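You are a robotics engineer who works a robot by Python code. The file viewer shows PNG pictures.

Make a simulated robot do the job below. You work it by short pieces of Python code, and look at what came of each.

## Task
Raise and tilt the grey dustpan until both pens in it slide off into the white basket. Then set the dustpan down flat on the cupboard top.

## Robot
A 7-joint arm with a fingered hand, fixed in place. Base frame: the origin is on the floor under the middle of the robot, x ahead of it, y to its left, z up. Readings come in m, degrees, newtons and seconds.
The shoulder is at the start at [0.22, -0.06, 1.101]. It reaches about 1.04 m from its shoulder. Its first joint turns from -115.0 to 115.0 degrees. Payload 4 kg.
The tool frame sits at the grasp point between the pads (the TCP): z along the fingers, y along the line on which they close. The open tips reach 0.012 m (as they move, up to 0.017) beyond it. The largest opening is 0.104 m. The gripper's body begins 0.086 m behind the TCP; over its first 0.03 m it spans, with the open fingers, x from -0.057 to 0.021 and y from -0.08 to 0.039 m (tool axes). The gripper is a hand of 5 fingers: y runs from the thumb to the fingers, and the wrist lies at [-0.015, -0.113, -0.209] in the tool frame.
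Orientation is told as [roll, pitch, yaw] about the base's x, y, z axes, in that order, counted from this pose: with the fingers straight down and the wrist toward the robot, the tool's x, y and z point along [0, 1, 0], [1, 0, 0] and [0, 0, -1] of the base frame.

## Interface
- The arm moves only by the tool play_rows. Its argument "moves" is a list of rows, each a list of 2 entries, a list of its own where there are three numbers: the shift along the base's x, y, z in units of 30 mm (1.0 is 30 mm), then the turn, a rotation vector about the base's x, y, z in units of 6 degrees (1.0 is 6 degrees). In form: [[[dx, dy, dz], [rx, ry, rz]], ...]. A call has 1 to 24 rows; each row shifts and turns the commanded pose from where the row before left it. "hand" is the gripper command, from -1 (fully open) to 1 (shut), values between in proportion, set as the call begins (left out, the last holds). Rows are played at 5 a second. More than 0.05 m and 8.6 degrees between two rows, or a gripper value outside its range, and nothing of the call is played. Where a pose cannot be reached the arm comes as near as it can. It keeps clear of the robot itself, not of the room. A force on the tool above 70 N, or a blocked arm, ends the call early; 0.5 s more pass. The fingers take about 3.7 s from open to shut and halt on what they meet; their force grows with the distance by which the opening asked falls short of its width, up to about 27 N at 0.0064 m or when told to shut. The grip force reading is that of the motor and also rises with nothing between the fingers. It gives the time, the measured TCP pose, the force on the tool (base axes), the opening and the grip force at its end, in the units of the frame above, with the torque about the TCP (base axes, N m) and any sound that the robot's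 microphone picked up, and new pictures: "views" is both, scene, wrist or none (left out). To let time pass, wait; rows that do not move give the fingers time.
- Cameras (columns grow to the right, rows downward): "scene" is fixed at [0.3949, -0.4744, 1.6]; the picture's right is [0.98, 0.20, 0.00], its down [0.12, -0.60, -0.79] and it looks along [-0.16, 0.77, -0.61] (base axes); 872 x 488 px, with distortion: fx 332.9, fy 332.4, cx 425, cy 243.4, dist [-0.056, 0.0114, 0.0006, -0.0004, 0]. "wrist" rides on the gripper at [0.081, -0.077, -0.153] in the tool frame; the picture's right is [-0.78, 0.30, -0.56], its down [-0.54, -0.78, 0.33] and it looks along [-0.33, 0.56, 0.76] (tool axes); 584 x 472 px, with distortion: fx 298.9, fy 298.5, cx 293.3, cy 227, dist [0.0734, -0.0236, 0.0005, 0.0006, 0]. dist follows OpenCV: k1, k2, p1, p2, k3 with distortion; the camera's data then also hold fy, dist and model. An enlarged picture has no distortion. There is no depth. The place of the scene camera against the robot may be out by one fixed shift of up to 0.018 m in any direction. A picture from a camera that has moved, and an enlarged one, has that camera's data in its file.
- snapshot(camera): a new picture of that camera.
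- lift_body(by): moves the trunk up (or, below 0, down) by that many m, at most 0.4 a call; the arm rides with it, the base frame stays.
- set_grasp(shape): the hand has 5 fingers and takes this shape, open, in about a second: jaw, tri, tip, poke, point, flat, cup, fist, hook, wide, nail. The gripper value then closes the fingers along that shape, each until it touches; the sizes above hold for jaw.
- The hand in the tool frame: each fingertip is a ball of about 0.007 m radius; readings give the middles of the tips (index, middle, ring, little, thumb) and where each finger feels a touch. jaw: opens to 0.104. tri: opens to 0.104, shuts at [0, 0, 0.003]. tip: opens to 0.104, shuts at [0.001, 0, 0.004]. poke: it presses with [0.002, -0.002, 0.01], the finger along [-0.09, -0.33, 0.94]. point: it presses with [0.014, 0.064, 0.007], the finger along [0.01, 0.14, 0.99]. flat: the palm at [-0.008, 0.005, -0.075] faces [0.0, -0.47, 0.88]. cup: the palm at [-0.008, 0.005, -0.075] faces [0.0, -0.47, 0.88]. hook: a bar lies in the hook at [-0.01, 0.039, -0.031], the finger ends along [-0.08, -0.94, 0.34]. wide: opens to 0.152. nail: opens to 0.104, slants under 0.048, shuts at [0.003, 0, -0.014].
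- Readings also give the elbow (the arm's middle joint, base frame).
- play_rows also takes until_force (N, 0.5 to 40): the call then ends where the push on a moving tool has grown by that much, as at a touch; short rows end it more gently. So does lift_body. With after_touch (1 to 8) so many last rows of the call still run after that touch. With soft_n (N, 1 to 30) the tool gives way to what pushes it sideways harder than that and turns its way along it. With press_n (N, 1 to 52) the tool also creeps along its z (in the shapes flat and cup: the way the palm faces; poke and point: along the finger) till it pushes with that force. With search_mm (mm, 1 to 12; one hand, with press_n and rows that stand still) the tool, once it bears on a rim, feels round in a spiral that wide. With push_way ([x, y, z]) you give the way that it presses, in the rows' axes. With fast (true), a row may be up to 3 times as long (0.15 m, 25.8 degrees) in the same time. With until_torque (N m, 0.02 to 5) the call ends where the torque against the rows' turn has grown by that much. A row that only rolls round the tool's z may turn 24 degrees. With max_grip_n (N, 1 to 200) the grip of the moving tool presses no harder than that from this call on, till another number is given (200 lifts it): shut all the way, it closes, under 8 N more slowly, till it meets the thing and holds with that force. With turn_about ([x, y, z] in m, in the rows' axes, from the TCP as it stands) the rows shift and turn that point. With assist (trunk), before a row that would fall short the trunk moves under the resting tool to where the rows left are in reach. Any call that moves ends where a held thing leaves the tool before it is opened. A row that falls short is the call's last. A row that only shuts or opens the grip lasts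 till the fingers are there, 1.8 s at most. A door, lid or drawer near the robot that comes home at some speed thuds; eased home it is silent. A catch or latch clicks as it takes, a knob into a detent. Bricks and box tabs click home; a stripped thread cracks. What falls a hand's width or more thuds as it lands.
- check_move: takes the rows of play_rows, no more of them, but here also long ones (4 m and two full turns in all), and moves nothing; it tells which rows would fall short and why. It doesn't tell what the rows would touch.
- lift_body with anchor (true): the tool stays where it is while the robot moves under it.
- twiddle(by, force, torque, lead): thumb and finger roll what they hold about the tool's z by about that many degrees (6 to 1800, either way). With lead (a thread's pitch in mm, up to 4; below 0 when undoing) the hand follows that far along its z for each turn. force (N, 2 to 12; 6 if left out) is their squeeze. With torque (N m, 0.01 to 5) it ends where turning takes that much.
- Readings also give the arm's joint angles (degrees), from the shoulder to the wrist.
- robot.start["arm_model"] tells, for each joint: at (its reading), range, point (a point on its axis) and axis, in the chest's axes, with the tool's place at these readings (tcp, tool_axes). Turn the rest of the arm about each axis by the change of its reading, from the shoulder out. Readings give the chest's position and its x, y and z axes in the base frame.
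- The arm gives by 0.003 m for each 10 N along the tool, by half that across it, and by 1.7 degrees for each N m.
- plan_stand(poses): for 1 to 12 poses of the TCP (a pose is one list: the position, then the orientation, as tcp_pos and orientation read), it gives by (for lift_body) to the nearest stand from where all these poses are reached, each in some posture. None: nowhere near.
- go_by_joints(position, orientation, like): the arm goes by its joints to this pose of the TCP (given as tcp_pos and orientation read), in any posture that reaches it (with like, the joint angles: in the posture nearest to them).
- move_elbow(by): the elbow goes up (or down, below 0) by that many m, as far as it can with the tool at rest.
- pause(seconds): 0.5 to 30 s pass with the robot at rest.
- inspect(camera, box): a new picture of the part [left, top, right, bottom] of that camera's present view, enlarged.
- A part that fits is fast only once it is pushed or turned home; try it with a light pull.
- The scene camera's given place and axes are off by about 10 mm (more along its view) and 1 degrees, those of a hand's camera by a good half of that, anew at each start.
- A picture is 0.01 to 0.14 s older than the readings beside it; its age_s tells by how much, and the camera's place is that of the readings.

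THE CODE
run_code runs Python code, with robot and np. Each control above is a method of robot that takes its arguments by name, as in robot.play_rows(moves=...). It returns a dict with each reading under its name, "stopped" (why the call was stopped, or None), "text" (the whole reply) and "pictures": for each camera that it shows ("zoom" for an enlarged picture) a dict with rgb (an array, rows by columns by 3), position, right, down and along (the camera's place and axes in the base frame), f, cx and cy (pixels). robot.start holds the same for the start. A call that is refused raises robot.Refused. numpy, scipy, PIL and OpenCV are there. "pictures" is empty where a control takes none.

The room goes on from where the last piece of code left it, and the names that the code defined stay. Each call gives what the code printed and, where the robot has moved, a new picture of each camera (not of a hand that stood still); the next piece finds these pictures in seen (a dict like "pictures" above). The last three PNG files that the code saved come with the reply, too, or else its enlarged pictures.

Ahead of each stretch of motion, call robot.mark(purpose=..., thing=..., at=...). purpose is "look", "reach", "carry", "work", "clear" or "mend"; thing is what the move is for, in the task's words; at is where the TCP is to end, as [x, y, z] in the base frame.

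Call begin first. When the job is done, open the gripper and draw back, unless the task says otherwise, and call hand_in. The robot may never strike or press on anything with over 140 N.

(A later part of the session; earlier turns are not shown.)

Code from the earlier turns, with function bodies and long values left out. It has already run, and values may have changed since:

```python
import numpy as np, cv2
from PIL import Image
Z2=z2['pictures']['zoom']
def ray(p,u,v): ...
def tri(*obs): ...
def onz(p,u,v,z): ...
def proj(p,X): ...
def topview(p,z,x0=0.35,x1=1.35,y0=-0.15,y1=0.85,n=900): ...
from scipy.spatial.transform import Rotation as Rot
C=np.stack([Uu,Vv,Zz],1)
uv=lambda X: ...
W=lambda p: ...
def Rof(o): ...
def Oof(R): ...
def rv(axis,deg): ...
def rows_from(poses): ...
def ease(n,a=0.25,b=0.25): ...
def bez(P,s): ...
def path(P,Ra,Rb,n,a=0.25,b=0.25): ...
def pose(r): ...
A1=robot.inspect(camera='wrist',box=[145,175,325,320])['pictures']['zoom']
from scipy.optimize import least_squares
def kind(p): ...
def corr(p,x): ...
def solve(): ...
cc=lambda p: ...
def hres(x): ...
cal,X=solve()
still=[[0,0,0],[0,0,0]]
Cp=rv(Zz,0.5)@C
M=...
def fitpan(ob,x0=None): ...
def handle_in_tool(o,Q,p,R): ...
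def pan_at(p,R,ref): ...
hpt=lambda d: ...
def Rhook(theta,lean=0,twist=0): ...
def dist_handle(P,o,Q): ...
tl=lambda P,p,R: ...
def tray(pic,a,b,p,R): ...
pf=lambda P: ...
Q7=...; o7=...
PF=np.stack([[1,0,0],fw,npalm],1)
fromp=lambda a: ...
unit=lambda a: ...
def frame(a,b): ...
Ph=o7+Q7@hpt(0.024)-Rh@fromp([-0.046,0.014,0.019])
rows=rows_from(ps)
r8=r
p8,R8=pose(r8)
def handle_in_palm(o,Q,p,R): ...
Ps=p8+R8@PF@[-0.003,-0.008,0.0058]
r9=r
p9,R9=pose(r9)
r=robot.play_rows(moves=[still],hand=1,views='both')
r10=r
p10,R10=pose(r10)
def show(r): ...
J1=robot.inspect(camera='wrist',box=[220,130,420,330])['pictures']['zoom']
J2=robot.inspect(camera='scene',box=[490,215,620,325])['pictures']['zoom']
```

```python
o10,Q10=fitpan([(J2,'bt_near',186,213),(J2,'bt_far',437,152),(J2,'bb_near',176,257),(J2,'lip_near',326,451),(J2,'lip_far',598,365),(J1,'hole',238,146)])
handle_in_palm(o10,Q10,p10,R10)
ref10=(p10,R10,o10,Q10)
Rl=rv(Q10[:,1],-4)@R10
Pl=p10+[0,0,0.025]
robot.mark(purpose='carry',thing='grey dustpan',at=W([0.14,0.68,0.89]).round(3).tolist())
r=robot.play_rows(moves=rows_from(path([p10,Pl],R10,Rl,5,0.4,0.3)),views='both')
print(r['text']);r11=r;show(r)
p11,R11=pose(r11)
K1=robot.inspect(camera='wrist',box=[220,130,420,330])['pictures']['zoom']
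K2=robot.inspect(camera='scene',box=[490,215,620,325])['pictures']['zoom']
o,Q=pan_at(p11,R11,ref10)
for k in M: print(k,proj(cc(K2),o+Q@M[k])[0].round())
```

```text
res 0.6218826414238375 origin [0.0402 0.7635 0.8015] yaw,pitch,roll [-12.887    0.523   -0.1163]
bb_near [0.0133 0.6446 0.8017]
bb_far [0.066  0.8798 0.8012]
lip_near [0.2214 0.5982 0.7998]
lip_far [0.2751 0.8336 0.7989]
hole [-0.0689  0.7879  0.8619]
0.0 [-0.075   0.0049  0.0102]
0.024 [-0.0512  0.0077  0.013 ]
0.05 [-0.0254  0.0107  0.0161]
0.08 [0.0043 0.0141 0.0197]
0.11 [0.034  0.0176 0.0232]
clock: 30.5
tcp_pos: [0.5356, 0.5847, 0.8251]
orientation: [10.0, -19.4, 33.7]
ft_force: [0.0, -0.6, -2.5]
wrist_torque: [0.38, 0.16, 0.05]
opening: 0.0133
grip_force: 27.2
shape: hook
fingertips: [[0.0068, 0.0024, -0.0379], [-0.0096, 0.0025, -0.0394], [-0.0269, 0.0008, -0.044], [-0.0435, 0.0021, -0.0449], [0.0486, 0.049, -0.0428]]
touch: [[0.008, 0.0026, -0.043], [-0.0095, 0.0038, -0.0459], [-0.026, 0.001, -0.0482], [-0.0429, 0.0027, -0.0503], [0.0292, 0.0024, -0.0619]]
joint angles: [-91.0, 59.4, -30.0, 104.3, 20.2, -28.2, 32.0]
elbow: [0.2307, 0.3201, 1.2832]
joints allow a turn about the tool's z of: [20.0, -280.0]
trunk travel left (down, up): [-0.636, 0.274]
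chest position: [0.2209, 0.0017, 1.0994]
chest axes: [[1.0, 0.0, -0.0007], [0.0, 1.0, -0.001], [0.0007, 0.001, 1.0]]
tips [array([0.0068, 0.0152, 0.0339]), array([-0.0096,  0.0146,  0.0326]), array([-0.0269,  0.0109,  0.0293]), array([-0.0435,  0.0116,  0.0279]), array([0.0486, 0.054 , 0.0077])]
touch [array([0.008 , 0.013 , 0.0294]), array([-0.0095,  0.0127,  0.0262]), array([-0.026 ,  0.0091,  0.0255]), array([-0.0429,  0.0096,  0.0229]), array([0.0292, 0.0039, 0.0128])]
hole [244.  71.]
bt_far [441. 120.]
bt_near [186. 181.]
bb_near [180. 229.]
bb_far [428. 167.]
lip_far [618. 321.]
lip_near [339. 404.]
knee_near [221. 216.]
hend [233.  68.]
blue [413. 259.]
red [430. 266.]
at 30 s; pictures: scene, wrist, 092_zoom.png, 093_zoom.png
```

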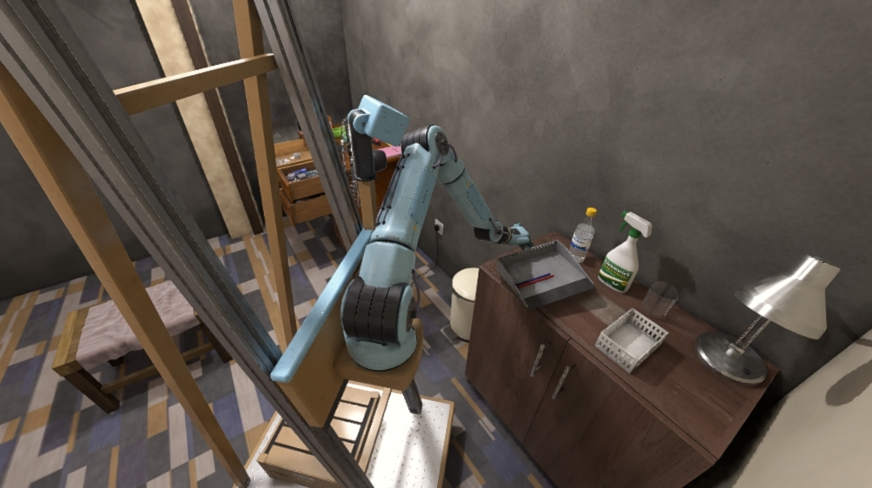

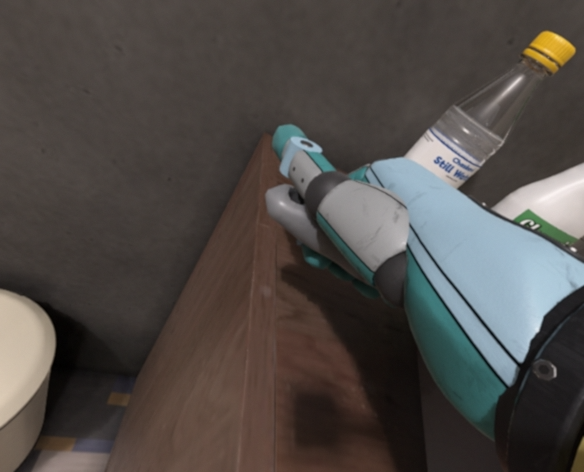

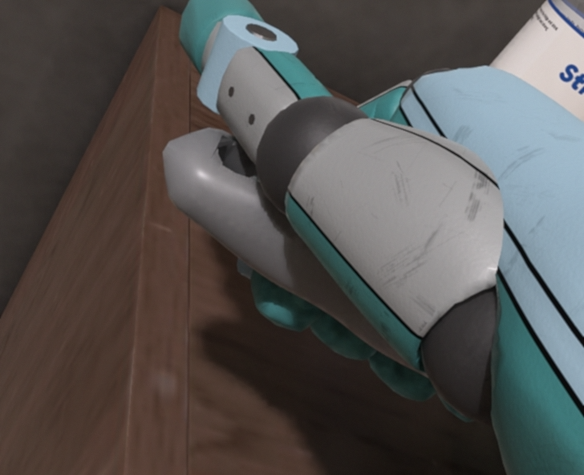

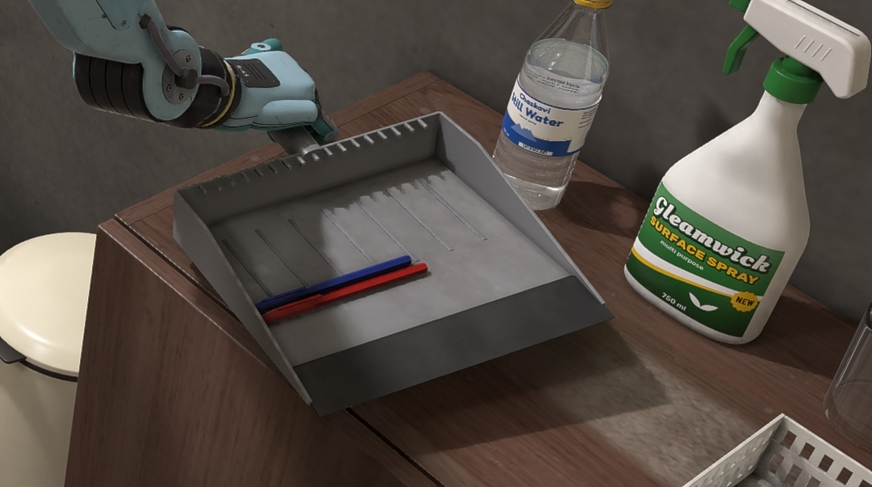

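```python
o11,Q11=fitpan([(K2,'bt_near',177,190),(K2,'bt_far',441,111),(K2,'bb_near',173,236),(K2,'lip_near',322,417),(K2,'lip_far',613,317),(K1,'hole',240,154)])
handle_in_palm(o11,Q11,p11,R11)
ref11=(p11,R11,o11,Q11)
def onpan(pic,a,b,o,Q,h=0.0075):
    s,d=ray(cc(pic),a,b);s=(s-o)@Q;d=d@Q
    return s+d*(h-s[2])/d[2]
print('pens',onpan(K2,409,260,o11,Q11),onpan(K2,425,266,o11,Q11),onpan(K2,259,307,o11,Q11),onpan(K2,266,319,o11,Q11))
LP=np.array([0.2135,-0.0465,0])
def tool_for(L,yaw,tilt,ref,roll=0):
    pr,Rr,o,Q=ref
    Qn=C@Rot.from_euler('ZYX',[yaw,tilt,roll],degrees=True).as_matrix()
    T=Qn@Q.T
    return W(L)+T@(pr-(o+Q@LP)),T@Rr
def state(ref):
    return uv(ref[2]+ref[3]@LP),Rot.from_matrix(C.T@ref[3]).as_euler('ZYX',degrees=True)
L0,e0=state(ref11);print(L0,e0)
gx,gy=np.meshgrid(np.linspace(0,0.2135,30),np.linspace(-0.121,0.121,30))
PANP=np.stack([gx.ravel(),gy.ravel(),0*gx.ravel()],1)
PANP=np.vstack([PANP,[[x,s*0.121,min(0.0475,0.0475*(0.2135-x)/0.16)] for x in np.linspace(0,0.21,20) for s in(1,-1)]])
def clear(o,Q):
    P=uv(o+PANP@Q.T)
    def cyl(c,r,top): return np.hypot(np.maximum(np.linalg.norm(P[:,:2]-c,axis=1)-r,0),np.maximum(P[:,2]-top,0)).min()
    def box(lo,hi): return np.linalg.norm(np.maximum(np.maximum(np.array(lo)-P,P-np.array(hi)),0),axis=1).min()
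    return np.array([cyl([0.417,0.955],0.041,0.888),box([0.222,0.921,0.8],[0.322,0.985,1.06]),cyl([0.107,0.959],0.032,1.02),box([0.394,0.674,0.8],[0.504,0.835,0.858]),P[:,2].min()-0.8])
YAW=19
Lt=np.array([0.449,0.7547,0.880])-0.016*np.array([np.cos(np.radians(YAW)),np.sin(np.radians(YAW)),0])
n=18
ps=[]
for s in ease(n,0.2,0.3):
    L=bez([L0,[0.30,0.685,0.895],[0.37,0.72,0.895],Lt],s)
    yaw=e0[0]+(YAW-e0[0])*s
    k=np.clip((s-0.45)/0.55,0,1)
    ps.append(tool_for(L,yaw,e0[1]+(9-e0[1])*k**1.5,ref11,e0[2]*(1-min(1,2*s))))
    print(round(s,2),uv(ps[-1][0]),clear(*pan_at(*ps[-1],ref11)))
rows=rows_from(ps)
print(robot.check_move(moves=rows+rows_from([ps[-1]]+[tool_for(Lt,YAW,t,ref11) for t in(20,30,40,50)]))['text'])
```

```text
res 0.4656493001712788 origin [0.0386 0.7606 0.8348] yaw,pitch,roll [-14.4934  -2.5672   5.3443]
bb_near [0.009  0.6428 0.8235]
bb_far [0.0671 0.8757 0.8457]
lip_near [0.2155 0.5907 0.8331]
lip_far [0.2746 0.8238 0.8552]
hole [-0.0742  0.7834  0.8887]
0.0 [-0.0745 -0.0022  0.0089]
0.024 [-0.0507  0.0011  0.0112]
0.05 [-0.0249  0.0045  0.0137]
0.08 [0.0048 0.0085 0.0167]
0.11 [0.0345 0.0125 0.0196]
pens [0.108  0.0213 0.0075] [0.1186 0.0279 0.0075] [ 0.107  -0.1077  0.0075] [ 0.1203 -0.1096  0.0075]
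[0.2337 0.6623 0.84  ] [-14.4934  -2.5672   5.3443]
0.0 [-0.0444  0.7917  0.8251] [0.1524 0.0808 0.0568 0.1193 0.0235]
0.01 [-0.0431  0.7907  0.8267] [0.1509 0.08   0.0567 0.1182 0.0254]
0.04 [-0.0392  0.7878  0.8312] [0.1466 0.0778 0.0567 0.1149 0.0306]
0.09 [-0.0325  0.783   0.838 ] [0.1392 0.0742 0.0567 0.1097 0.0387]
0.16 [-0.0225  0.7765  0.8462] [0.1289 0.0694 0.057  0.103  0.0486]
0.24 [-0.0117  0.7698  0.8531] [0.1184 0.065  0.0577 0.0968 0.0573]
0.31 [-0.0003  0.7632  0.8585] [0.1078 0.0612 0.059  0.0903 0.0645]
0.39 [0.0117 0.7567 0.8625] [0.0974 0.0579 0.0608 0.083  0.0703]
0.46 [0.0243 0.7502 0.8653] [0.0871 0.0539 0.0633 0.0722 0.0748]
0.53 [0.0372 0.7439 0.8706] [0.0769 0.0478 0.0665 0.0584 0.0801]
0.61 [0.0505 0.7375 0.8775] [0.067  0.0427 0.0707 0.0451 0.0853]
0.68 [0.0644 0.7312 0.885 ] [0.0573 0.0384 0.0759 0.0343 0.0885]
0.76 [0.079  0.7248 0.8928] [0.0479 0.035  0.0819 0.0297 0.0877]
0.83 [0.0943 0.7185 0.9009] [0.0388 0.0327 0.0888 0.0282 0.0862]
0.89 [0.1077 0.7133 0.9079] [0.0315 0.0315 0.0953 0.0263 0.0843]
0.94 [0.1185 0.7093 0.9134] [0.0261 0.031  0.1007 0.0246 0.0826]
0.97 [0.1264 0.7065 0.9175] [0.0223 0.031  0.1048 0.0232 0.0812]
0.99 [0.1313 0.7049 0.9199] [0.0201 0.0311 0.1074 0.0223 0.0803]
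1.0 [0.1329 0.7043 0.9207] [0.0193 0.0311 0.1083 0.022  0.08  ]
every row is in reach
fingertips at the last pose, as now bent (base frame): [[0.709, 0.331, 1.13], [0.719, 0.329, 1.116], [0.728, 0.322, 1.102], [0.737, 0.321, 1.088], [0.721, 0.37, 1.179]]
at 30 s; pictures: scene, wrist
```

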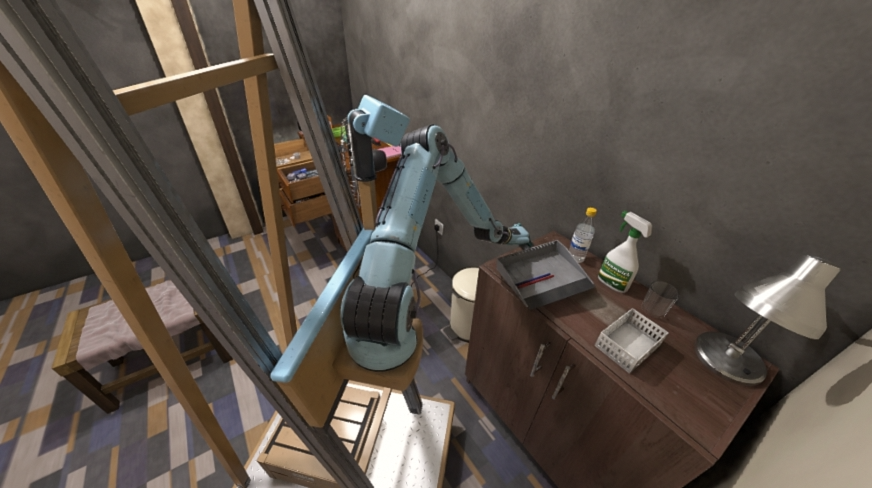

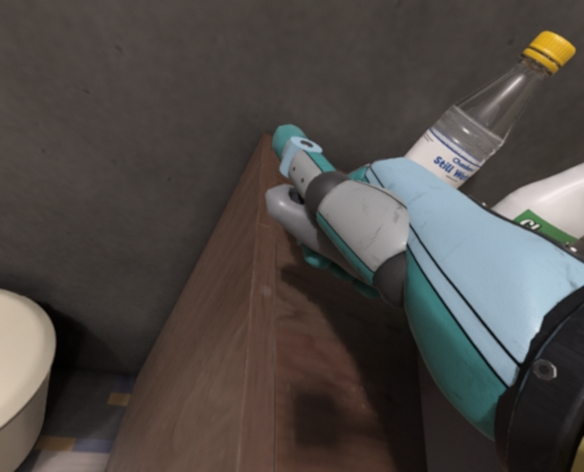

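```python
K2b=robot.inspect(camera='scene',box=[490,215,620,325])['pictures']['zoom']
def track(a,b,pts):
    g=lambda p:cv2.cvtColor(p['rgb'],cv2.COLOR_RGB2GRAY)
    q,st,_=cv2.calcOpticalFlowPyrLK(g(a),g(b),np.array(pts,np.float32).reshape(-1,1,2),None,winSize=(21,21))
    return q[:,0]-pts
dd=track(K2,K2b,[(425,266),(575,277),(293,367),(441,120)]);print(dd)
assert np.abs(dd).max()<3
ps=[]
for s in ease(n,0.2,0.3):
    L=bez([L0,[0.30,0.685,0.895],[0.37,0.72,0.895],Lt],s)
    yaw=e0[0]+(YAW-e0[0])*s
    k=np.clip((s-0.5)/0.5,0,1)
    ps.append(tool_for(L,yaw,e0[1]+(8-e0[1])*k**1.5,ref11,e0[2]*(1-min(1,2*s))))
robot.mark(purpose='carry',thing='grey dustpan',at=ps[-1][0].round(4).tolist())
r=robot.play_rows(moves=rows_from(ps),views='both')
print(r['text']);r12=r;show(r)
p12,R12=pose(r12)
L1=robot.inspect(camera='wrist',box=[220,130,420,330])['pictures']['zoom']
L2=robot.inspect(camera='scene',box=[540,245,690,380])['pictures']['zoom']
L3=robot.inspect(camera='scene',box=[585,285,685,378])['pictures']['zoom']
o,Q=pan_at(p12,R12,ref11)
for k in M: print(k,proj(cc(L2),o+Q@M[k])[0].round())
```

```text
[[-0.0092  0.003 ]
 [-0.0081 -0.009 ]
 [ 0.0137  0.0259]
 [ 0.0069  0.0009]]
clock: 34.9
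tcp_pos: [0.5952, 0.3952, 0.9183]
orientation: [21.5, -14.7, 64.0]
ft_force: [-0.6, 0.5, -2.2]
wrist_torque: [0.24, 0.34, -0.03]
opening: 0.0059
grip_force: 26.7
shape: hook
fingertips: [[0.0069, -0.0028, -0.0418], [-0.0102, -0.0032, -0.0461], [-0.0267, -0.007, -0.0513], [-0.0431, -0.0054, -0.0542], [0.0501, 0.049, -0.0419]]
touch: [[0.0073, -0.0017, -0.0458], [-0.0093, -0.0029, -0.0502], [-0.0264, -0.0058, -0.0546], [-0.0415, -0.0039, -0.0595], [0.0293, 0.0019, -0.0635]]
joint angles: [-45.2, 39.5, -12.2, 119.3, -64.9, -49.9, 53.6]
elbow: [0.437, 0.1473, 1.4048]
joints allow a turn about the tool's z of: [240.0, -310.0]
trunk travel left (down, up): [-0.636, 0.274]
chest position: [0.2206, 0.0005, 1.1007]
chest axes: [[1.0, 0.0, -0.001], [0.0, 1.0, -0.0005], [0.001, 0.0005, 1.0]]
tips [array([0.0069, 0.0088, 0.033 ]), array([-0.0102,  0.0064,  0.0294]), array([-0.0267,  0.0006,  0.0266]), array([-0.0431,  0.0006,  0.0232]), array([0.0501, 0.0544, 0.0085])]
touch [array([0.0073, 0.0078, 0.0289]), array([-0.0093,  0.0047,  0.0256]), array([-0.0264,  0.0001,  0.0231]), array([-0.0415, -0.0005,  0.0179]), array([0.0293, 0.0027, 0.0116])]
hole [156.  -4.]
bt_far [318.   3.]
bt_near [220. 149.]
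bb_near [198. 188.]
bb_far [295.  40.]
lip_far [534. 163.]
lip_near [467. 347.]
knee_near [281. 184.]
hend [139.  -7.]
blue [382. 155.]
red [399. 158.]
at 35 s; pictures: scene, wrist, 099_zoom.png, 100_zoom.png, 101_zoom.png
```

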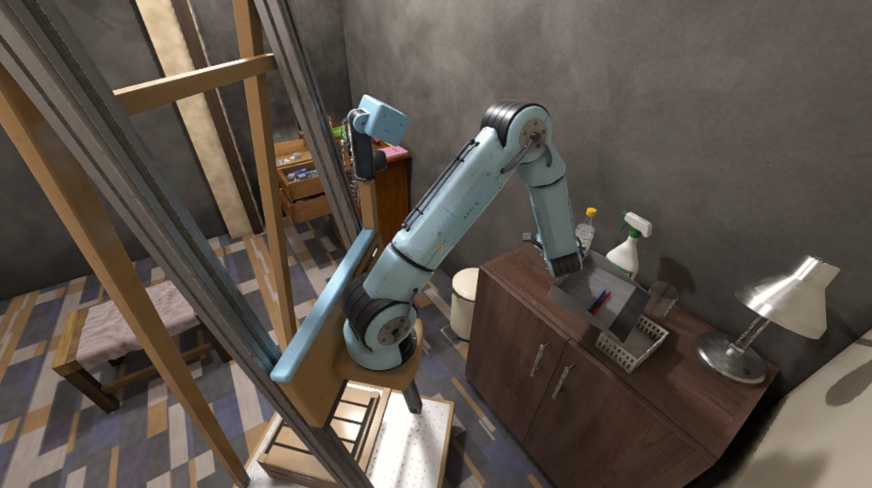

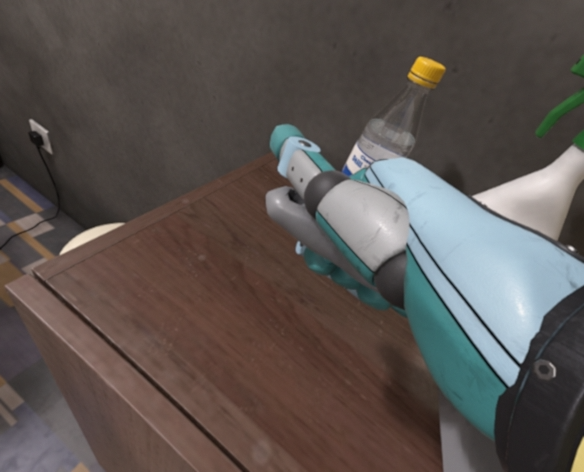

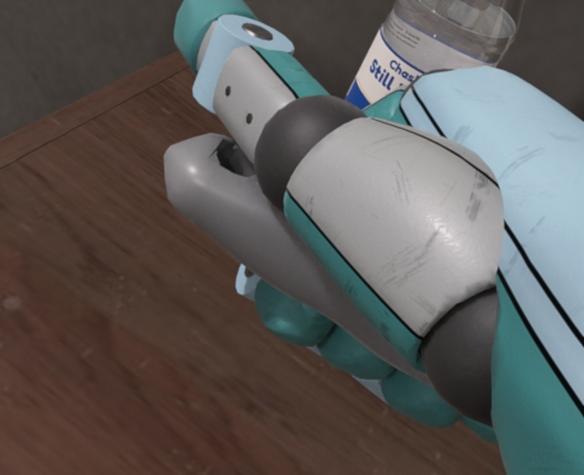

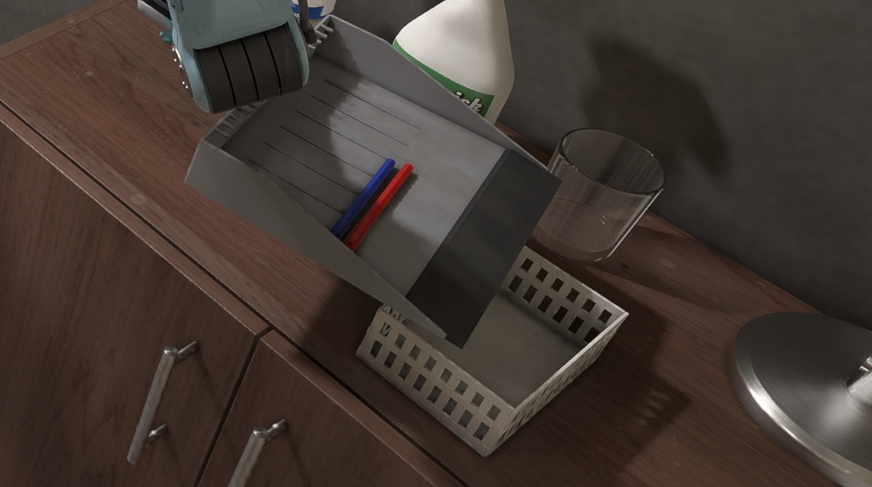

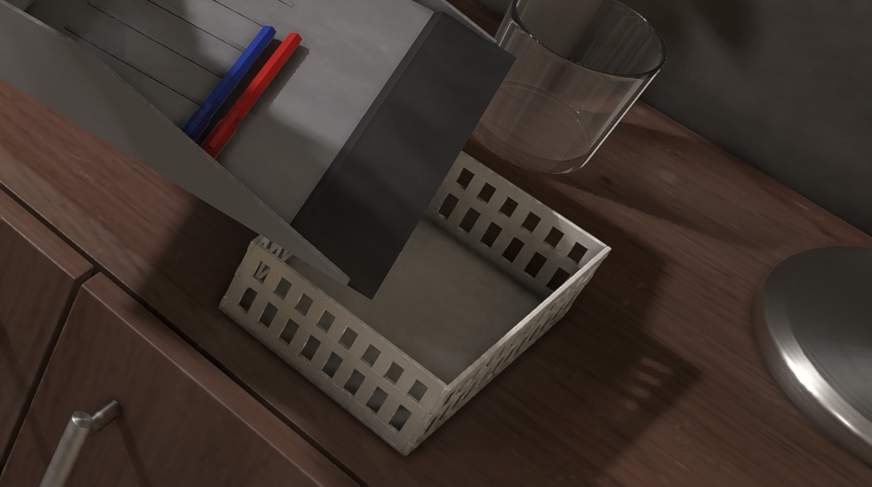

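```python
o12,Q12=fitpan([(L2,'bt_near',202,140),(L2,'bt_far',331,14),(L2,'bb_near',185,181),(L3,'lip_near',370,299),(L3,'lip_far',516,57),(L1,'hole',235,158)],x0=np.r_[o,Rot.from_matrix(Cp.T@Q).as_rotvec()])
handle_in_palm(o12,Q12,p12,R12)
ref12=(p12,R12,o12,Q12)
print(state(ref12),clear(o12,Q12))
print('pens',onpan(L3,269,30,o12,Q12),onpan(L3,294,38,o12,Q12),onpan(L3,189,135,o12,Q12),onpan(L3,208,152,o12,Q12))
print('basket',proj(cc(L3),np.array([X[k] for k in('bB','bC','bDb')])))
L4=robot.inspect(camera='scene',box=[545,243,625,310])['pictures']['zoom']
L5=robot.inspect(camera='wrist',box=[380,320,540,472])['pictures']['zoom']
```

```text
res 0.9023102896029395 origin [0.23   0.711  0.9181] yaw,pitch,roll [12.3362  2.4515 -2.1131]
bb_near [0.2565 0.5921 0.9226]
bb_far [0.2036 0.8271 0.9137]
lip_near [0.4643 0.6387 0.9134]
lip_far [0.4123 0.8744 0.9042]
hole [0.1225 0.6891 0.9822]
0.0 [-0.073  -0.0161  0.0055]
0.024 [-0.0501 -0.0096  0.0094]
0.05 [-0.0253 -0.0026  0.0136]
0.08 [0.0033 0.0055 0.0185]
0.11 [0.0319 0.0135 0.0234]
(array([0.4483, 0.7112, 0.9107]), array([12.3362,  2.4515, -2.1131])) [0.0428 0.0637 0.1294 0.0481 0.1045]
pens [0.1063 0.0222 0.0075] [0.1187 0.0267 0.0075] [ 0.1079 -0.0923  0.0075] [ 0.1199 -0.0964  0.0075]
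basket [[610.4848 249.1183]
 [448.1409 389.3727]
 [217.3113 305.6929]]
at 35 s; pictures: 103_zoom.png, 104_zoom.png
```

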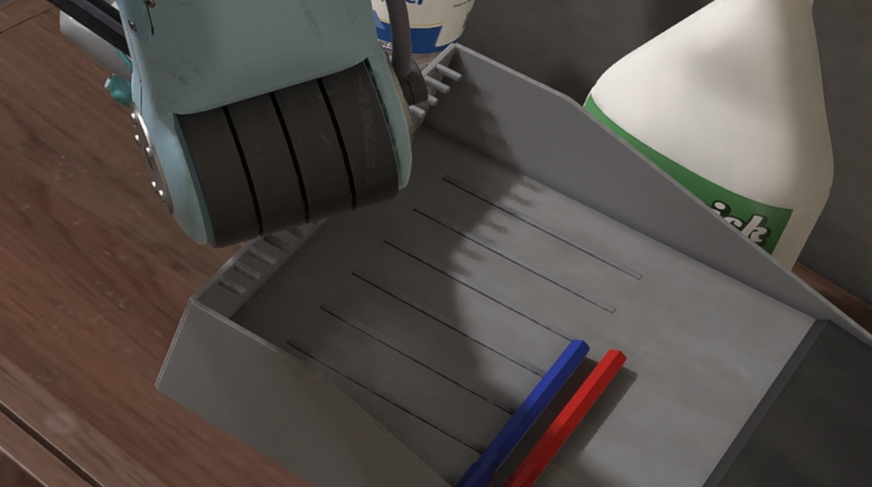

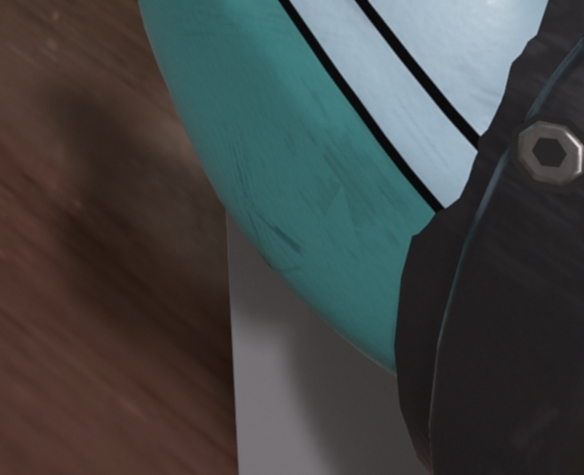

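```python
r=robot.pause(seconds=0.5)
print(r['text']);show(r);r13=r
p13,R13=pose(r13)
L2b=robot.inspect(camera='scene',box=[540,245,690,380])['pictures']['zoom']
L3b=robot.inspect(camera='scene',box=[585,285,685,378])['pictures']['zoom']
L1b=robot.inspect(camera='wrist',box=[220,130,420,330])['pictures']['zoom']
L5b=robot.inspect(camera='wrist',box=[380,320,540,472])['pictures']['zoom']
print(track(L3,L3b,[(269,30),(294,38),(370,296),(290,225)]))
print(track(L2,L2b,[(202,142),(331,16),(187,181)]))
print(track(L1,L1b,[(235,158),(170,150),(290,320),(410,400)]))
print(track(L5,L5b,[(232,350)]))
```

```text
clock: 35.4
tcp_pos: [0.5953, 0.3953, 0.9183]
orientation: [21.5, -14.7, 64.0]
ft_force: [0.0, 0.6, -2.7]
mean force: [-0.1, -0.49, -2.47]
wrist_torque: [0.3, 0.36, 0.0]
opening: 0.0059
grip_force: 26.8
shape: hook
fingertips: [[0.0069, -0.0028, -0.0418], [-0.0102, -0.0032, -0.0461], [-0.0267, -0.007, -0.0513], [-0.0431, -0.0054, -0.0542], [0.0501, 0.049, -0.0419]]
touch: [[0.0071, -0.0016, -0.0469], [-0.009, -0.0021, -0.0495], [-0.0263, -0.0059, -0.0552], [-0.0427, -0.0036, -0.0595], [0.0291, 0.0017, -0.0627]]
joint angles: [-45.2, 39.5, -12.2, 119.3, -64.8, -49.9, 53.6]
elbow: [0.437, 0.1473, 1.4048]
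trunk travel left (down, up): [-0.636, 0.274]
chest position: [0.2206, 0.0005, 1.1007]
chest axes: [[1.0, 0.0, -0.001], [0.0, 1.0, -0.0005], [0.001, 0.0005, 1.0]]
tips [array([0.0069, 0.0088, 0.033 ]), array([-0.0102,  0.0064,  0.0294]), array([-0.0267,  0.0006,  0.0266]), array([-0.0431,  0.0006,  0.0232]), array([0.0501, 0.0544, 0.0085])]
touch [array([0.0071, 0.0074, 0.0279]), array([-0.009 ,  0.0058,  0.0258]), array([-0.0263, -0.0003,  0.0226]), array([-0.0427, -0.0003,  0.0177]), array([0.0291, 0.0029, 0.0124])]
[[ 0.0818 -0.1215]
 [ 0.0897 -0.1647]
 [-0.186  -0.1831]
 [-0.2018 -0.2133]]
[[-0.0923 -0.1744]
 [ 0.1252 -0.1274]
 [-0.1188 -0.2453]]
[[ -0.809   -0.3969]
 [ -0.3656  -0.087 ]
 [  3.5586   0.9456]
 [-44.3869  10.4332]]
[[-0.222  -5.7083]]
at 35 s; pictures: scene, wrist, 107_zoom.png, 108_zoom.png, 109_zoom.png
```

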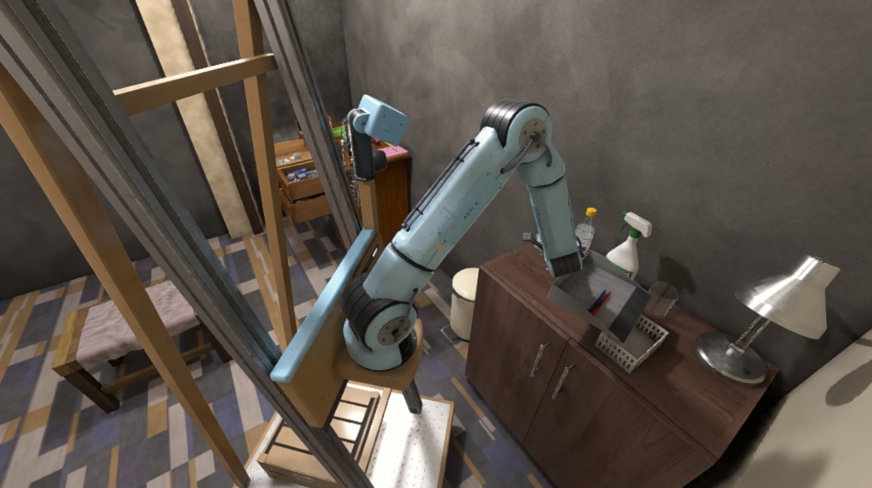

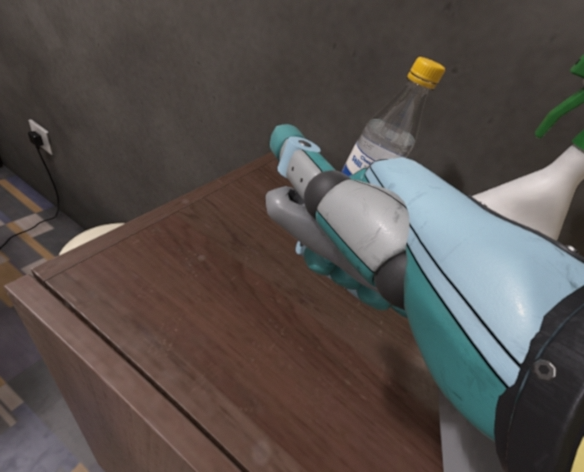

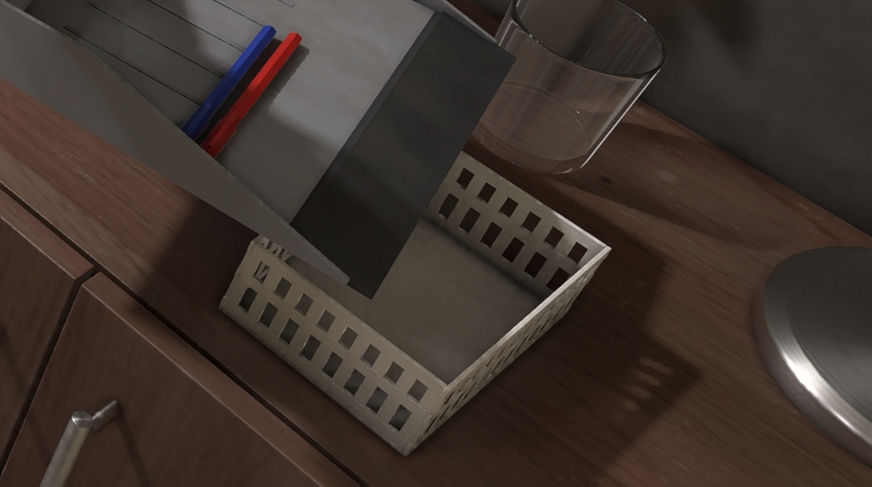

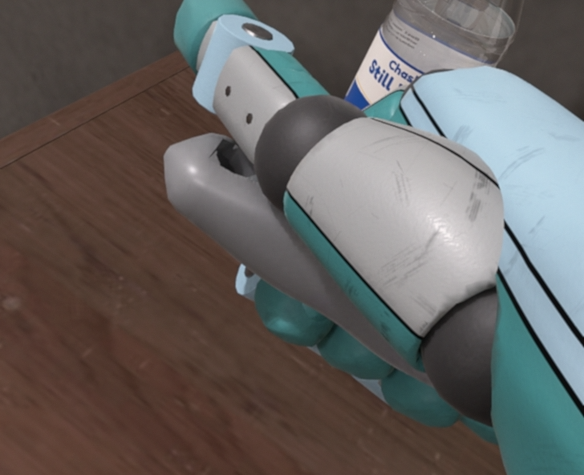

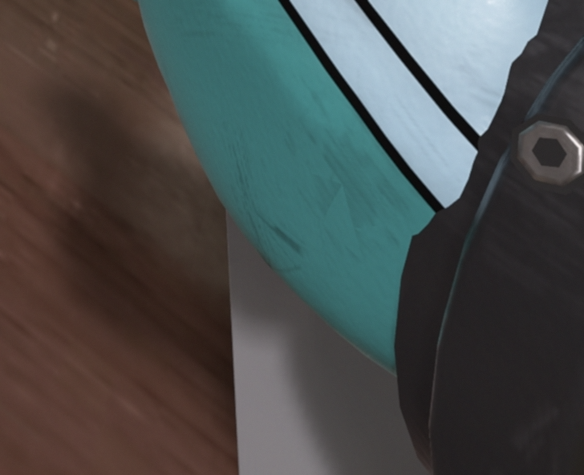

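```python
N1=robot.inspect(camera='scene',box=[645,305,705,380])['pictures']['zoom']
N2=robot.inspect(camera='scene',box=[600,280,660,348])['pictures']['zoom']
def boost(p,name,g=2.5): Image.fromarray(np.clip(p['rgb'].astype(float)*g,0,255).astype(np.uint8)).save(name)
boost(N1,'n1.png');boost(N2,'n2.png',2);boost(Z2,'z2.png')
```

```text
at 35 s; pictures: n1.png, n2.png, z2.png
```

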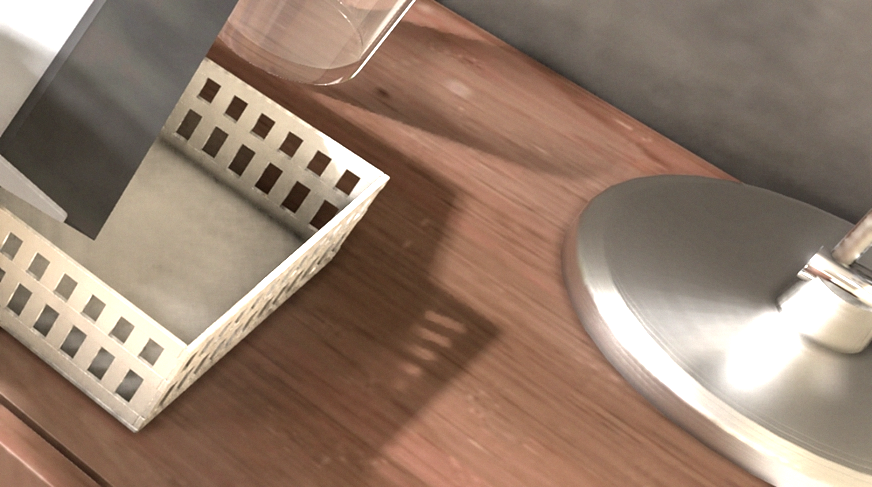

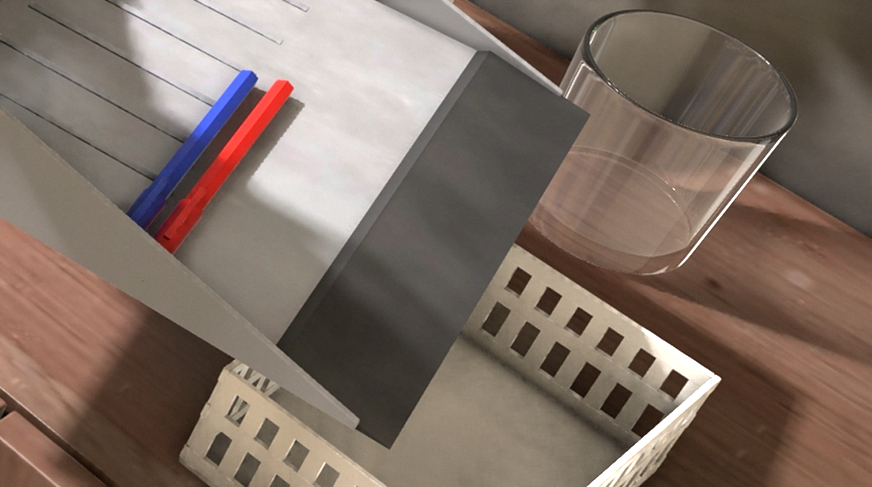

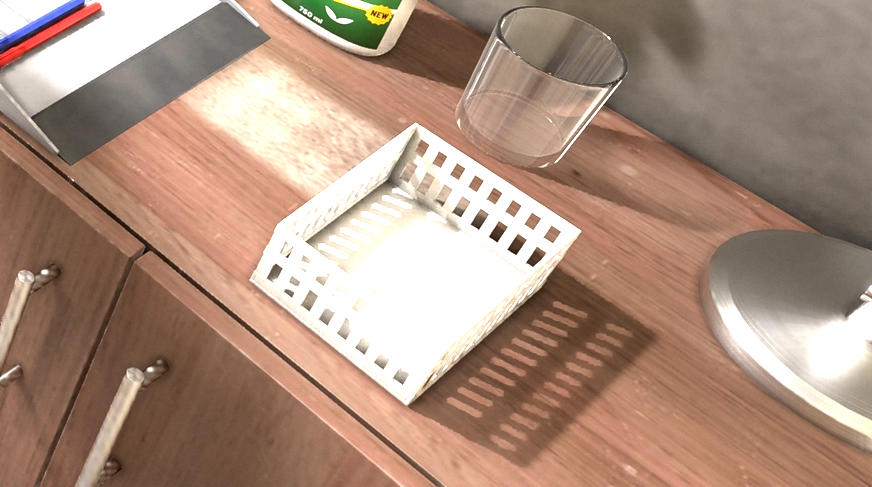

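```python
zt=0.7997
sB=onz(cc(N1),499,333,zt);sB2=onz(cc(Z2),658,335,zt);sC=onz(cc(Z2),521,469,zt)
sK=onz(cc(K2),683,387,zt);pK=o11+Q11@M['lip_far']
sH=onz(cc(A1),152,146,zt)
for s_,P in[(sB,X['bB']),(sB2,X['bB']),(sC,X['bC']),(sK,pK),(sH,X['hend'])]:
    d=uv(P-s_);print(uv(s_),d/d[2])
sL=onz(cc(N1),459,192,zt);print('lip shadow',uv(sL),'edge',uv(onz(cc(N1),430,278,zt)))
dl=(X['bB']-(sB+sB2)/2);dl/=dl[2]
dC=(X['bC']-sC);dC/=dC[2]
dl=dl+(dl-dC)*(uv(sL)[1]-uv(sB)[1])/(uv(sB)[1]-uv(sC)[1])*0.7
oc,dc=ray(cc(N2),589,114)
t=np.linalg.lstsq(np.stack([dc,-dl],1),sL-oc,rcond=None)[0]
print('lip far by shadow',uv(oc+t[0]*dc),uv(sL+t[1]*dl),'by fit',uv(o12+Q12@M['lip_far']))
# wrist view of the back wall's bottom edge
pe=proj(cc(L5b),np.array([o12+Q12@[0,y,0] for y in np.linspace(-0.12,0,7)]));print(pe)
```

```text
[0.5637 0.8576 0.7997] [-1.0421 -0.3923  1.    ]
[0.5634 0.8609 0.7997] [-1.0369 -0.4493  1.    ]
[0.5643 0.6935 0.7997] [-1.0396 -0.2979  1.    ]
[0.3214 0.8668 0.7997] [-0.8425 -0.7755  1.    ]
[-0.0461  0.7886  0.7997] [-0.5912 -0.3688  1.    ]
lip shadow [0.5161 0.9237 0.7997] edge [0.5328 0.8619 0.7997]
lip far by shadow [0.4109 0.8779 0.9015] [0.4107 0.8775 0.9011] by fit [0.4123 0.8744 0.9042]
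[[ 269.3215 1514.5647]
 [ 254.6577 1103.5962]
 [ 244.1598  809.3808]
 [ 236.2734  588.3535]
 [ 230.1317  416.2263]
 [ 225.2135  278.3876]
 [ 221.1862  165.5197]]
at 35 s; pictures: none, as the robot has not moved
```

```python
def fitpan2(ob,x0,extra=None):
    def res(x):
        R=Cp@Rot.from_rotvec(x[3:]).as_matrix();out=[]
        for p,k,a,b in ob:
            out+=list((proj(cc(p),x[:3]+R@M[k])[0]-[a,b])/(np.hypot(1,0.0007*p['f']) if kind(p)==0 else 0.006*p['f']))
        if extra: out+=list(extra(x[:3],R))
        return np.array(out)
    s=least_squares(res,x0,loss='soft_l1',x_scale=0.01)
    R=Cp@Rot.from_rotvec(s.x[3:]).as_matrix()
    print('res',s.fun.round(1),'\nlip',uv(s.x[:3]+R@LP),'yaw,pitch,roll',Rot.from_matrix(C.T@R).as_euler('ZYX',degrees=True))
    return s.x[:3],R
xof=lambda o,Q:np.r_[o,Rot.from_matrix(Cp.T@Q).as_rotvec()]
def ex(o,Q):
    P=o+Q@M['lip_far'];S_=P-dl*(P[2]-zt)
    e=proj(cc(L5b),np.array([o+Q@[0,-0.005,0],o+Q@[0,-0.05,0]]))
    return list((S_-sL)[:2]/0.004)+[(np.interp(350,e[:,1],e[:,0])-233)/6]
o13,Q13=fitpan2([(L4,'bt_near',193,298),(L4,'bt_far',455,43),(L4,'bb_near',155,386),(N2,'lip_near',390,449),(N2,'lip_far',589,114),(L1,'hole',235,158)],xof(o12,Q12),ex)
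ref13=(p13,R13,o13,Q13)
print('pens',onpan(N2,250,75,o13,Q13),onpan(N2,285,85,o13,Q13))
L0,e0=state(ref13)
Lt=np.array([0.449,0.7547,0.871])-0.016*np.array([np.cos(np.radians(YAW)),np.sin(np.radians(YAW)),0])
e1=np.array([YAW,12,0])
ps=[]
for s in ease(9,0.3,0.4):
    e=e0+(e1-e0)*s
    ps.append(tool_for(L0+(Lt-L0)*s,e[0],e[1],ref13,e[2]))
    print(uv(ps[-1][0]),clear(*pan_at(*ps[-1],ref13)))
rows=rows_from(ps)
print(robot.check_move(moves=rows+rows_from([ps[-1]]+[tool_for(Lt,YAW,t,ref13) for t in(20,30,40,50)]))['text'])
robot.mark(purpose='work',thing='grey dustpan',at=ps[-1][0].round(4).tolist())
r=robot.play_rows(moves=rows,views='both')
print(r['text']);r14=r
p14,R14=pose(r14)
O1=robot.inspect(camera='wrist',box=[220,130,420,330])['pictures']['zoom']
O2=robot.inspect(camera='scene',box=[540,240,690,375])['pictures']['zoom']
O3=robot.inspect(camera='scene',box=[590,280,680,365])['pictures']['zoom']
o,Q=pan_at(p14,R14,ref13)
def overlay(pic,o,Q,name,g=1.8):
    im=np.clip(pic['rgb'].astype(float)*g,0,255).astype(np.uint8)
    for k in ['bt_near','bt_far','bb_near','lip_near','lip_far','blue','red']:
        a=proj(cc(pic),o+Q@M[k])[0];cv2.circle(im,(int(round(a[0])),int(round(a[1]))),4,(0,255,0),1)
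    Image.fromarray(im).save(name)
overlay(O2,o,Q,'o2.png');overlay(O3,o,Q,'o3.png')
print(state((p14,R14,o,Q)))
```

```text
res [-0.1  0.6  0.3  0.3  0.9  1.1 -0.4 -1.5 -0.4  0.2 -0.3 -1.2  0.4 -1.5  0.4] 
lip [0.4484 0.7097 0.9126] yaw,pitch,roll [12.4892  2.572  -2.4866]
pens [0.1073 0.0233 0.0075] [0.1196 0.0286 0.0075]
[0.1329 0.7021 0.9183] [0.0447 0.0653 0.1307 0.0491 0.1054]
[0.1325 0.7023 0.9187] [0.0433 0.0643 0.1301 0.0481 0.1043]
[0.1314 0.7027 0.9198] [0.0393 0.0614 0.1281 0.0447 0.1011]
[0.1298 0.7035 0.9217] [0.0333 0.0561 0.1246 0.0392 0.0957]
[0.1284 0.7045 0.9237] [0.0281 0.0504 0.1206 0.0332 0.0898]
[0.1274 0.7055 0.9257] [0.0244 0.0446 0.1168 0.0271 0.084 ]
[0.1268 0.7067 0.9275] [0.0216 0.0387 0.1132 0.021  0.0783]
[0.1265 0.7076 0.9289] [0.0202 0.0345 0.1107 0.0166 0.0743]
[0.1265 0.7082 0.9296] [0.0195 0.032  0.1092 0.0139 0.0718]
[0.1264 0.7084 0.9299] [0.0193 0.0311 0.1087 0.013  0.071 ]
every row is in reach
fingertips at the last pose, as now bent (base frame): [[0.712, 0.332, 1.12], [0.721, 0.33, 1.107], [0.73, 0.324, 1.092], [0.74, 0.325, 1.079], [0.721, 0.371, 1.175]]
clock: 37.7
tcp_pos: [0.5968, 0.4039, 0.9285]
orientation: [30.6, -18.1, 67.7]
ft_force: [-0.4, 0.5, -3.1]
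wrist_torque: [0.24, 0.4, 0.0]
opening: 0.0059
grip_force: 27.2
shape: hook
fingertips: [[0.0069, -0.0028, -0.0418], [-0.0102, -0.0032, -0.0461], [-0.0267, -0.007, -0.0513], [-0.0431, -0.0054, -0.0542], [0.0501, 0.049, -0.0419]]
touch: [[0.0071, -0.0023, -0.0463], [-0.0088, -0.0017, -0.0494], [-0.026, -0.0058, -0.0548], [-0.0418, -0.0041, -0.0586], [0.0291, 0.0019, -0.0641]]
joint angles: [-40.0, 43.0, -9.5, 113.9, -74.5, -59.5, 61.0]
elbow: [0.471, 0.1368, 1.3852]
joints allow a turn about the tool's z of: [60.0, -300.0]
trunk travel left (down, up): [-0.636, 0.274]
chest position: [0.2206, 0.0005, 1.1007]
chest axes: [[1.0, 0.0, -0.001], [0.0, 1.0, -0.0005], [0.001, 0.0005, 1.0]]
(array([0.4355, 0.7509, 0.8717]), array([19.0759, 11.6005,  0.0281]))
at 38 s; pictures: scene, wrist, o2.png, o3.png
```

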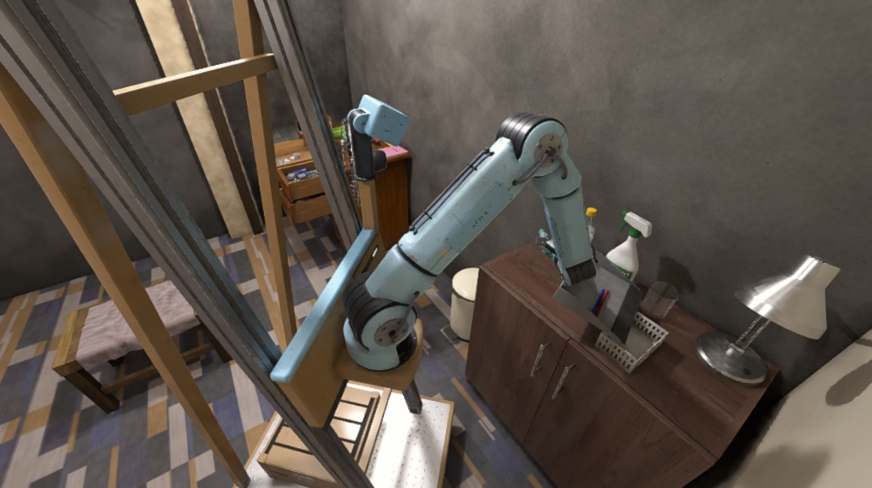

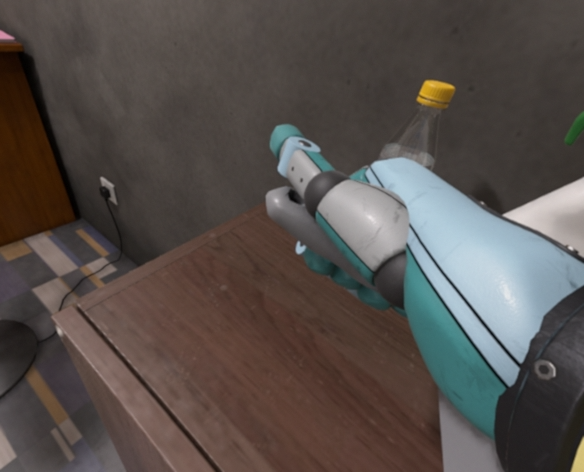

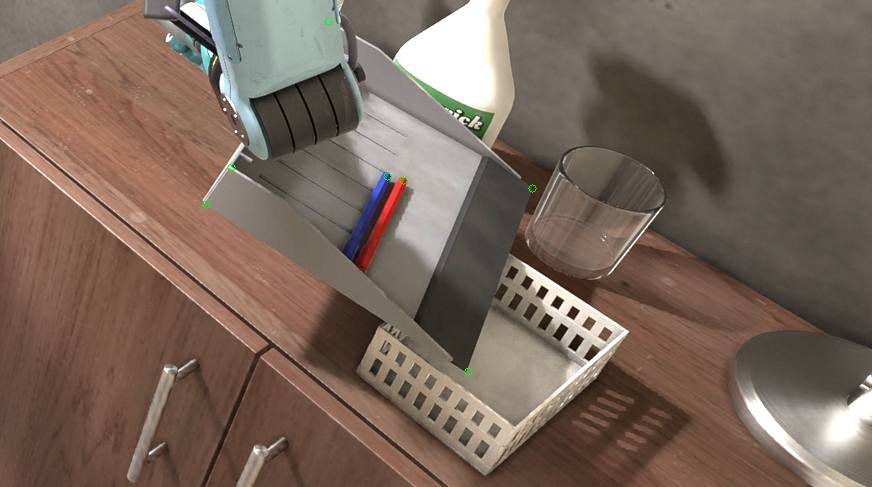

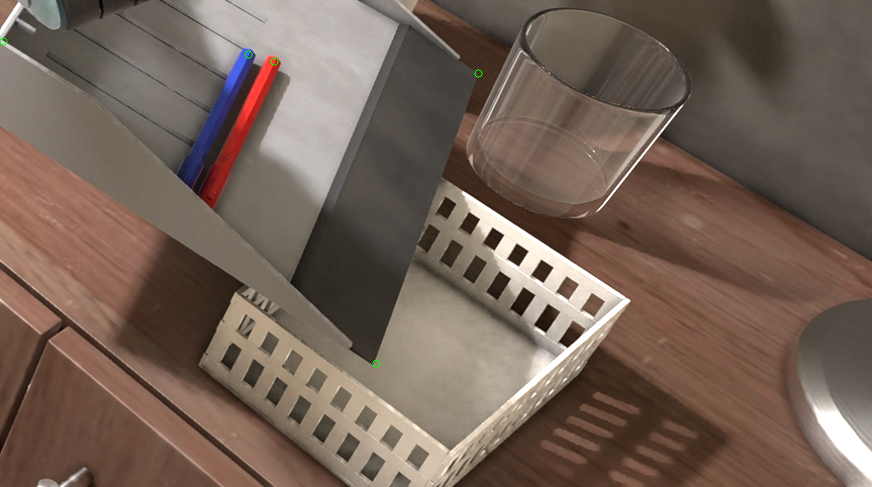

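```python
ref14=(p14,R14,*pan_at(p14,R14,ref13))
o,Q=ref14[2:]
E=np.array([o+Q@[0.2135,y,0] for y in np.linspace(-0.04,0.04,5)])
Sh=E-np.outer(E[:,2]-0.803,W([-1.0,-0.42,1]))
print('lip shadow pred',proj(cc(O3),Sh).round(),uv(Sh))
L0,e0=state(ref14)
Lt2=Lt+[0,-0.001,0]
e1=np.array([YAW,28,0])
ps=[]
for s in ease(16,0.12,0.2):
    e=e0+(e1-e0)*s
    ps.append(tool_for(L0+(Lt2-L0)*min(1,3*s),e[0],e[1],ref14,e[2]))
rows=rows_from(ps)
robot.mark(purpose='work',thing='grey dustpan',at=ps[-1][0].round(4).tolist())
r=robot.play_rows(moves=rows,views='both')
print(r['text']);r15=r
p15,R15=pose(r15)
O2=robot.inspect(camera='scene',box=[540,240,690,375])['pictures']['zoom']
O3=robot.inspect(camera='scene',box=[590,280,680,375])['pictures']['zoom']
ref15=(p15,R15,*pan_at(p15,R15,ref13))
overlay(O2,*ref15[2:],'o2.png');overlay(O3,*ref15[2:],'o3.png')
print(state(ref15))
```

```text
lip shadow pred [[527. 412.]
 [534. 386.]
 [541. 359.]
 [548. 334.]
 [555. 309.]] [[0.5021 0.7859 0.803 ]
 [0.4955 0.8048 0.803 ]
 [0.489  0.8237 0.803 ]
 [0.4825 0.8426 0.803 ]
 [0.476  0.8615 0.803 ]]
clock: 42.0
tcp_pos: [0.6185, 0.3929, 1.0111]
orientation: [47.9, -18.5, 62.1]
ft_force: [-0.7, -0.4, -2.5]
wrist_torque: [0.24, 0.34, -0.01]
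opening: 0.0055
grip_force: 27.2
shape: hook
fingertips: [[0.006, -0.0035, -0.0426], [-0.0098, -0.0045, -0.0452], [-0.0255, -0.0084, -0.0522], [-0.0437, -0.0055, -0.055], [0.0501, 0.049, -0.0419]]
touch: [[0.0066, -0.0018, -0.0456], [-0.0089, -0.0018, -0.0502], [-0.0244, -0.0059, -0.0563], [-0.0416, -0.0044, -0.0591], [0.0288, 0.002, -0.0636]]
joint angles: [-33.8, 40.6, -8.6, 108.6, -83.1, -70.7, 81.2]
elbow: [0.4792, 0.1058, 1.3992]
joints allow a turn about the tool's z of: [70.0, -310.0]
trunk travel left (down, up): [-0.636, 0.274]
chest position: [0.2207, 0.0004, 1.1003]
chest axes: [[1.0, 0.0, -0.001], [0.0, 1.0, -0.0004], [0.001, 0.0004, 1.0]]
(array([0.4317, 0.7487, 0.8706]), array([18.923 , 28.0241, -0.0375]))
at 42 s; pictures: scene, wrist, o2.png, o3.png
```

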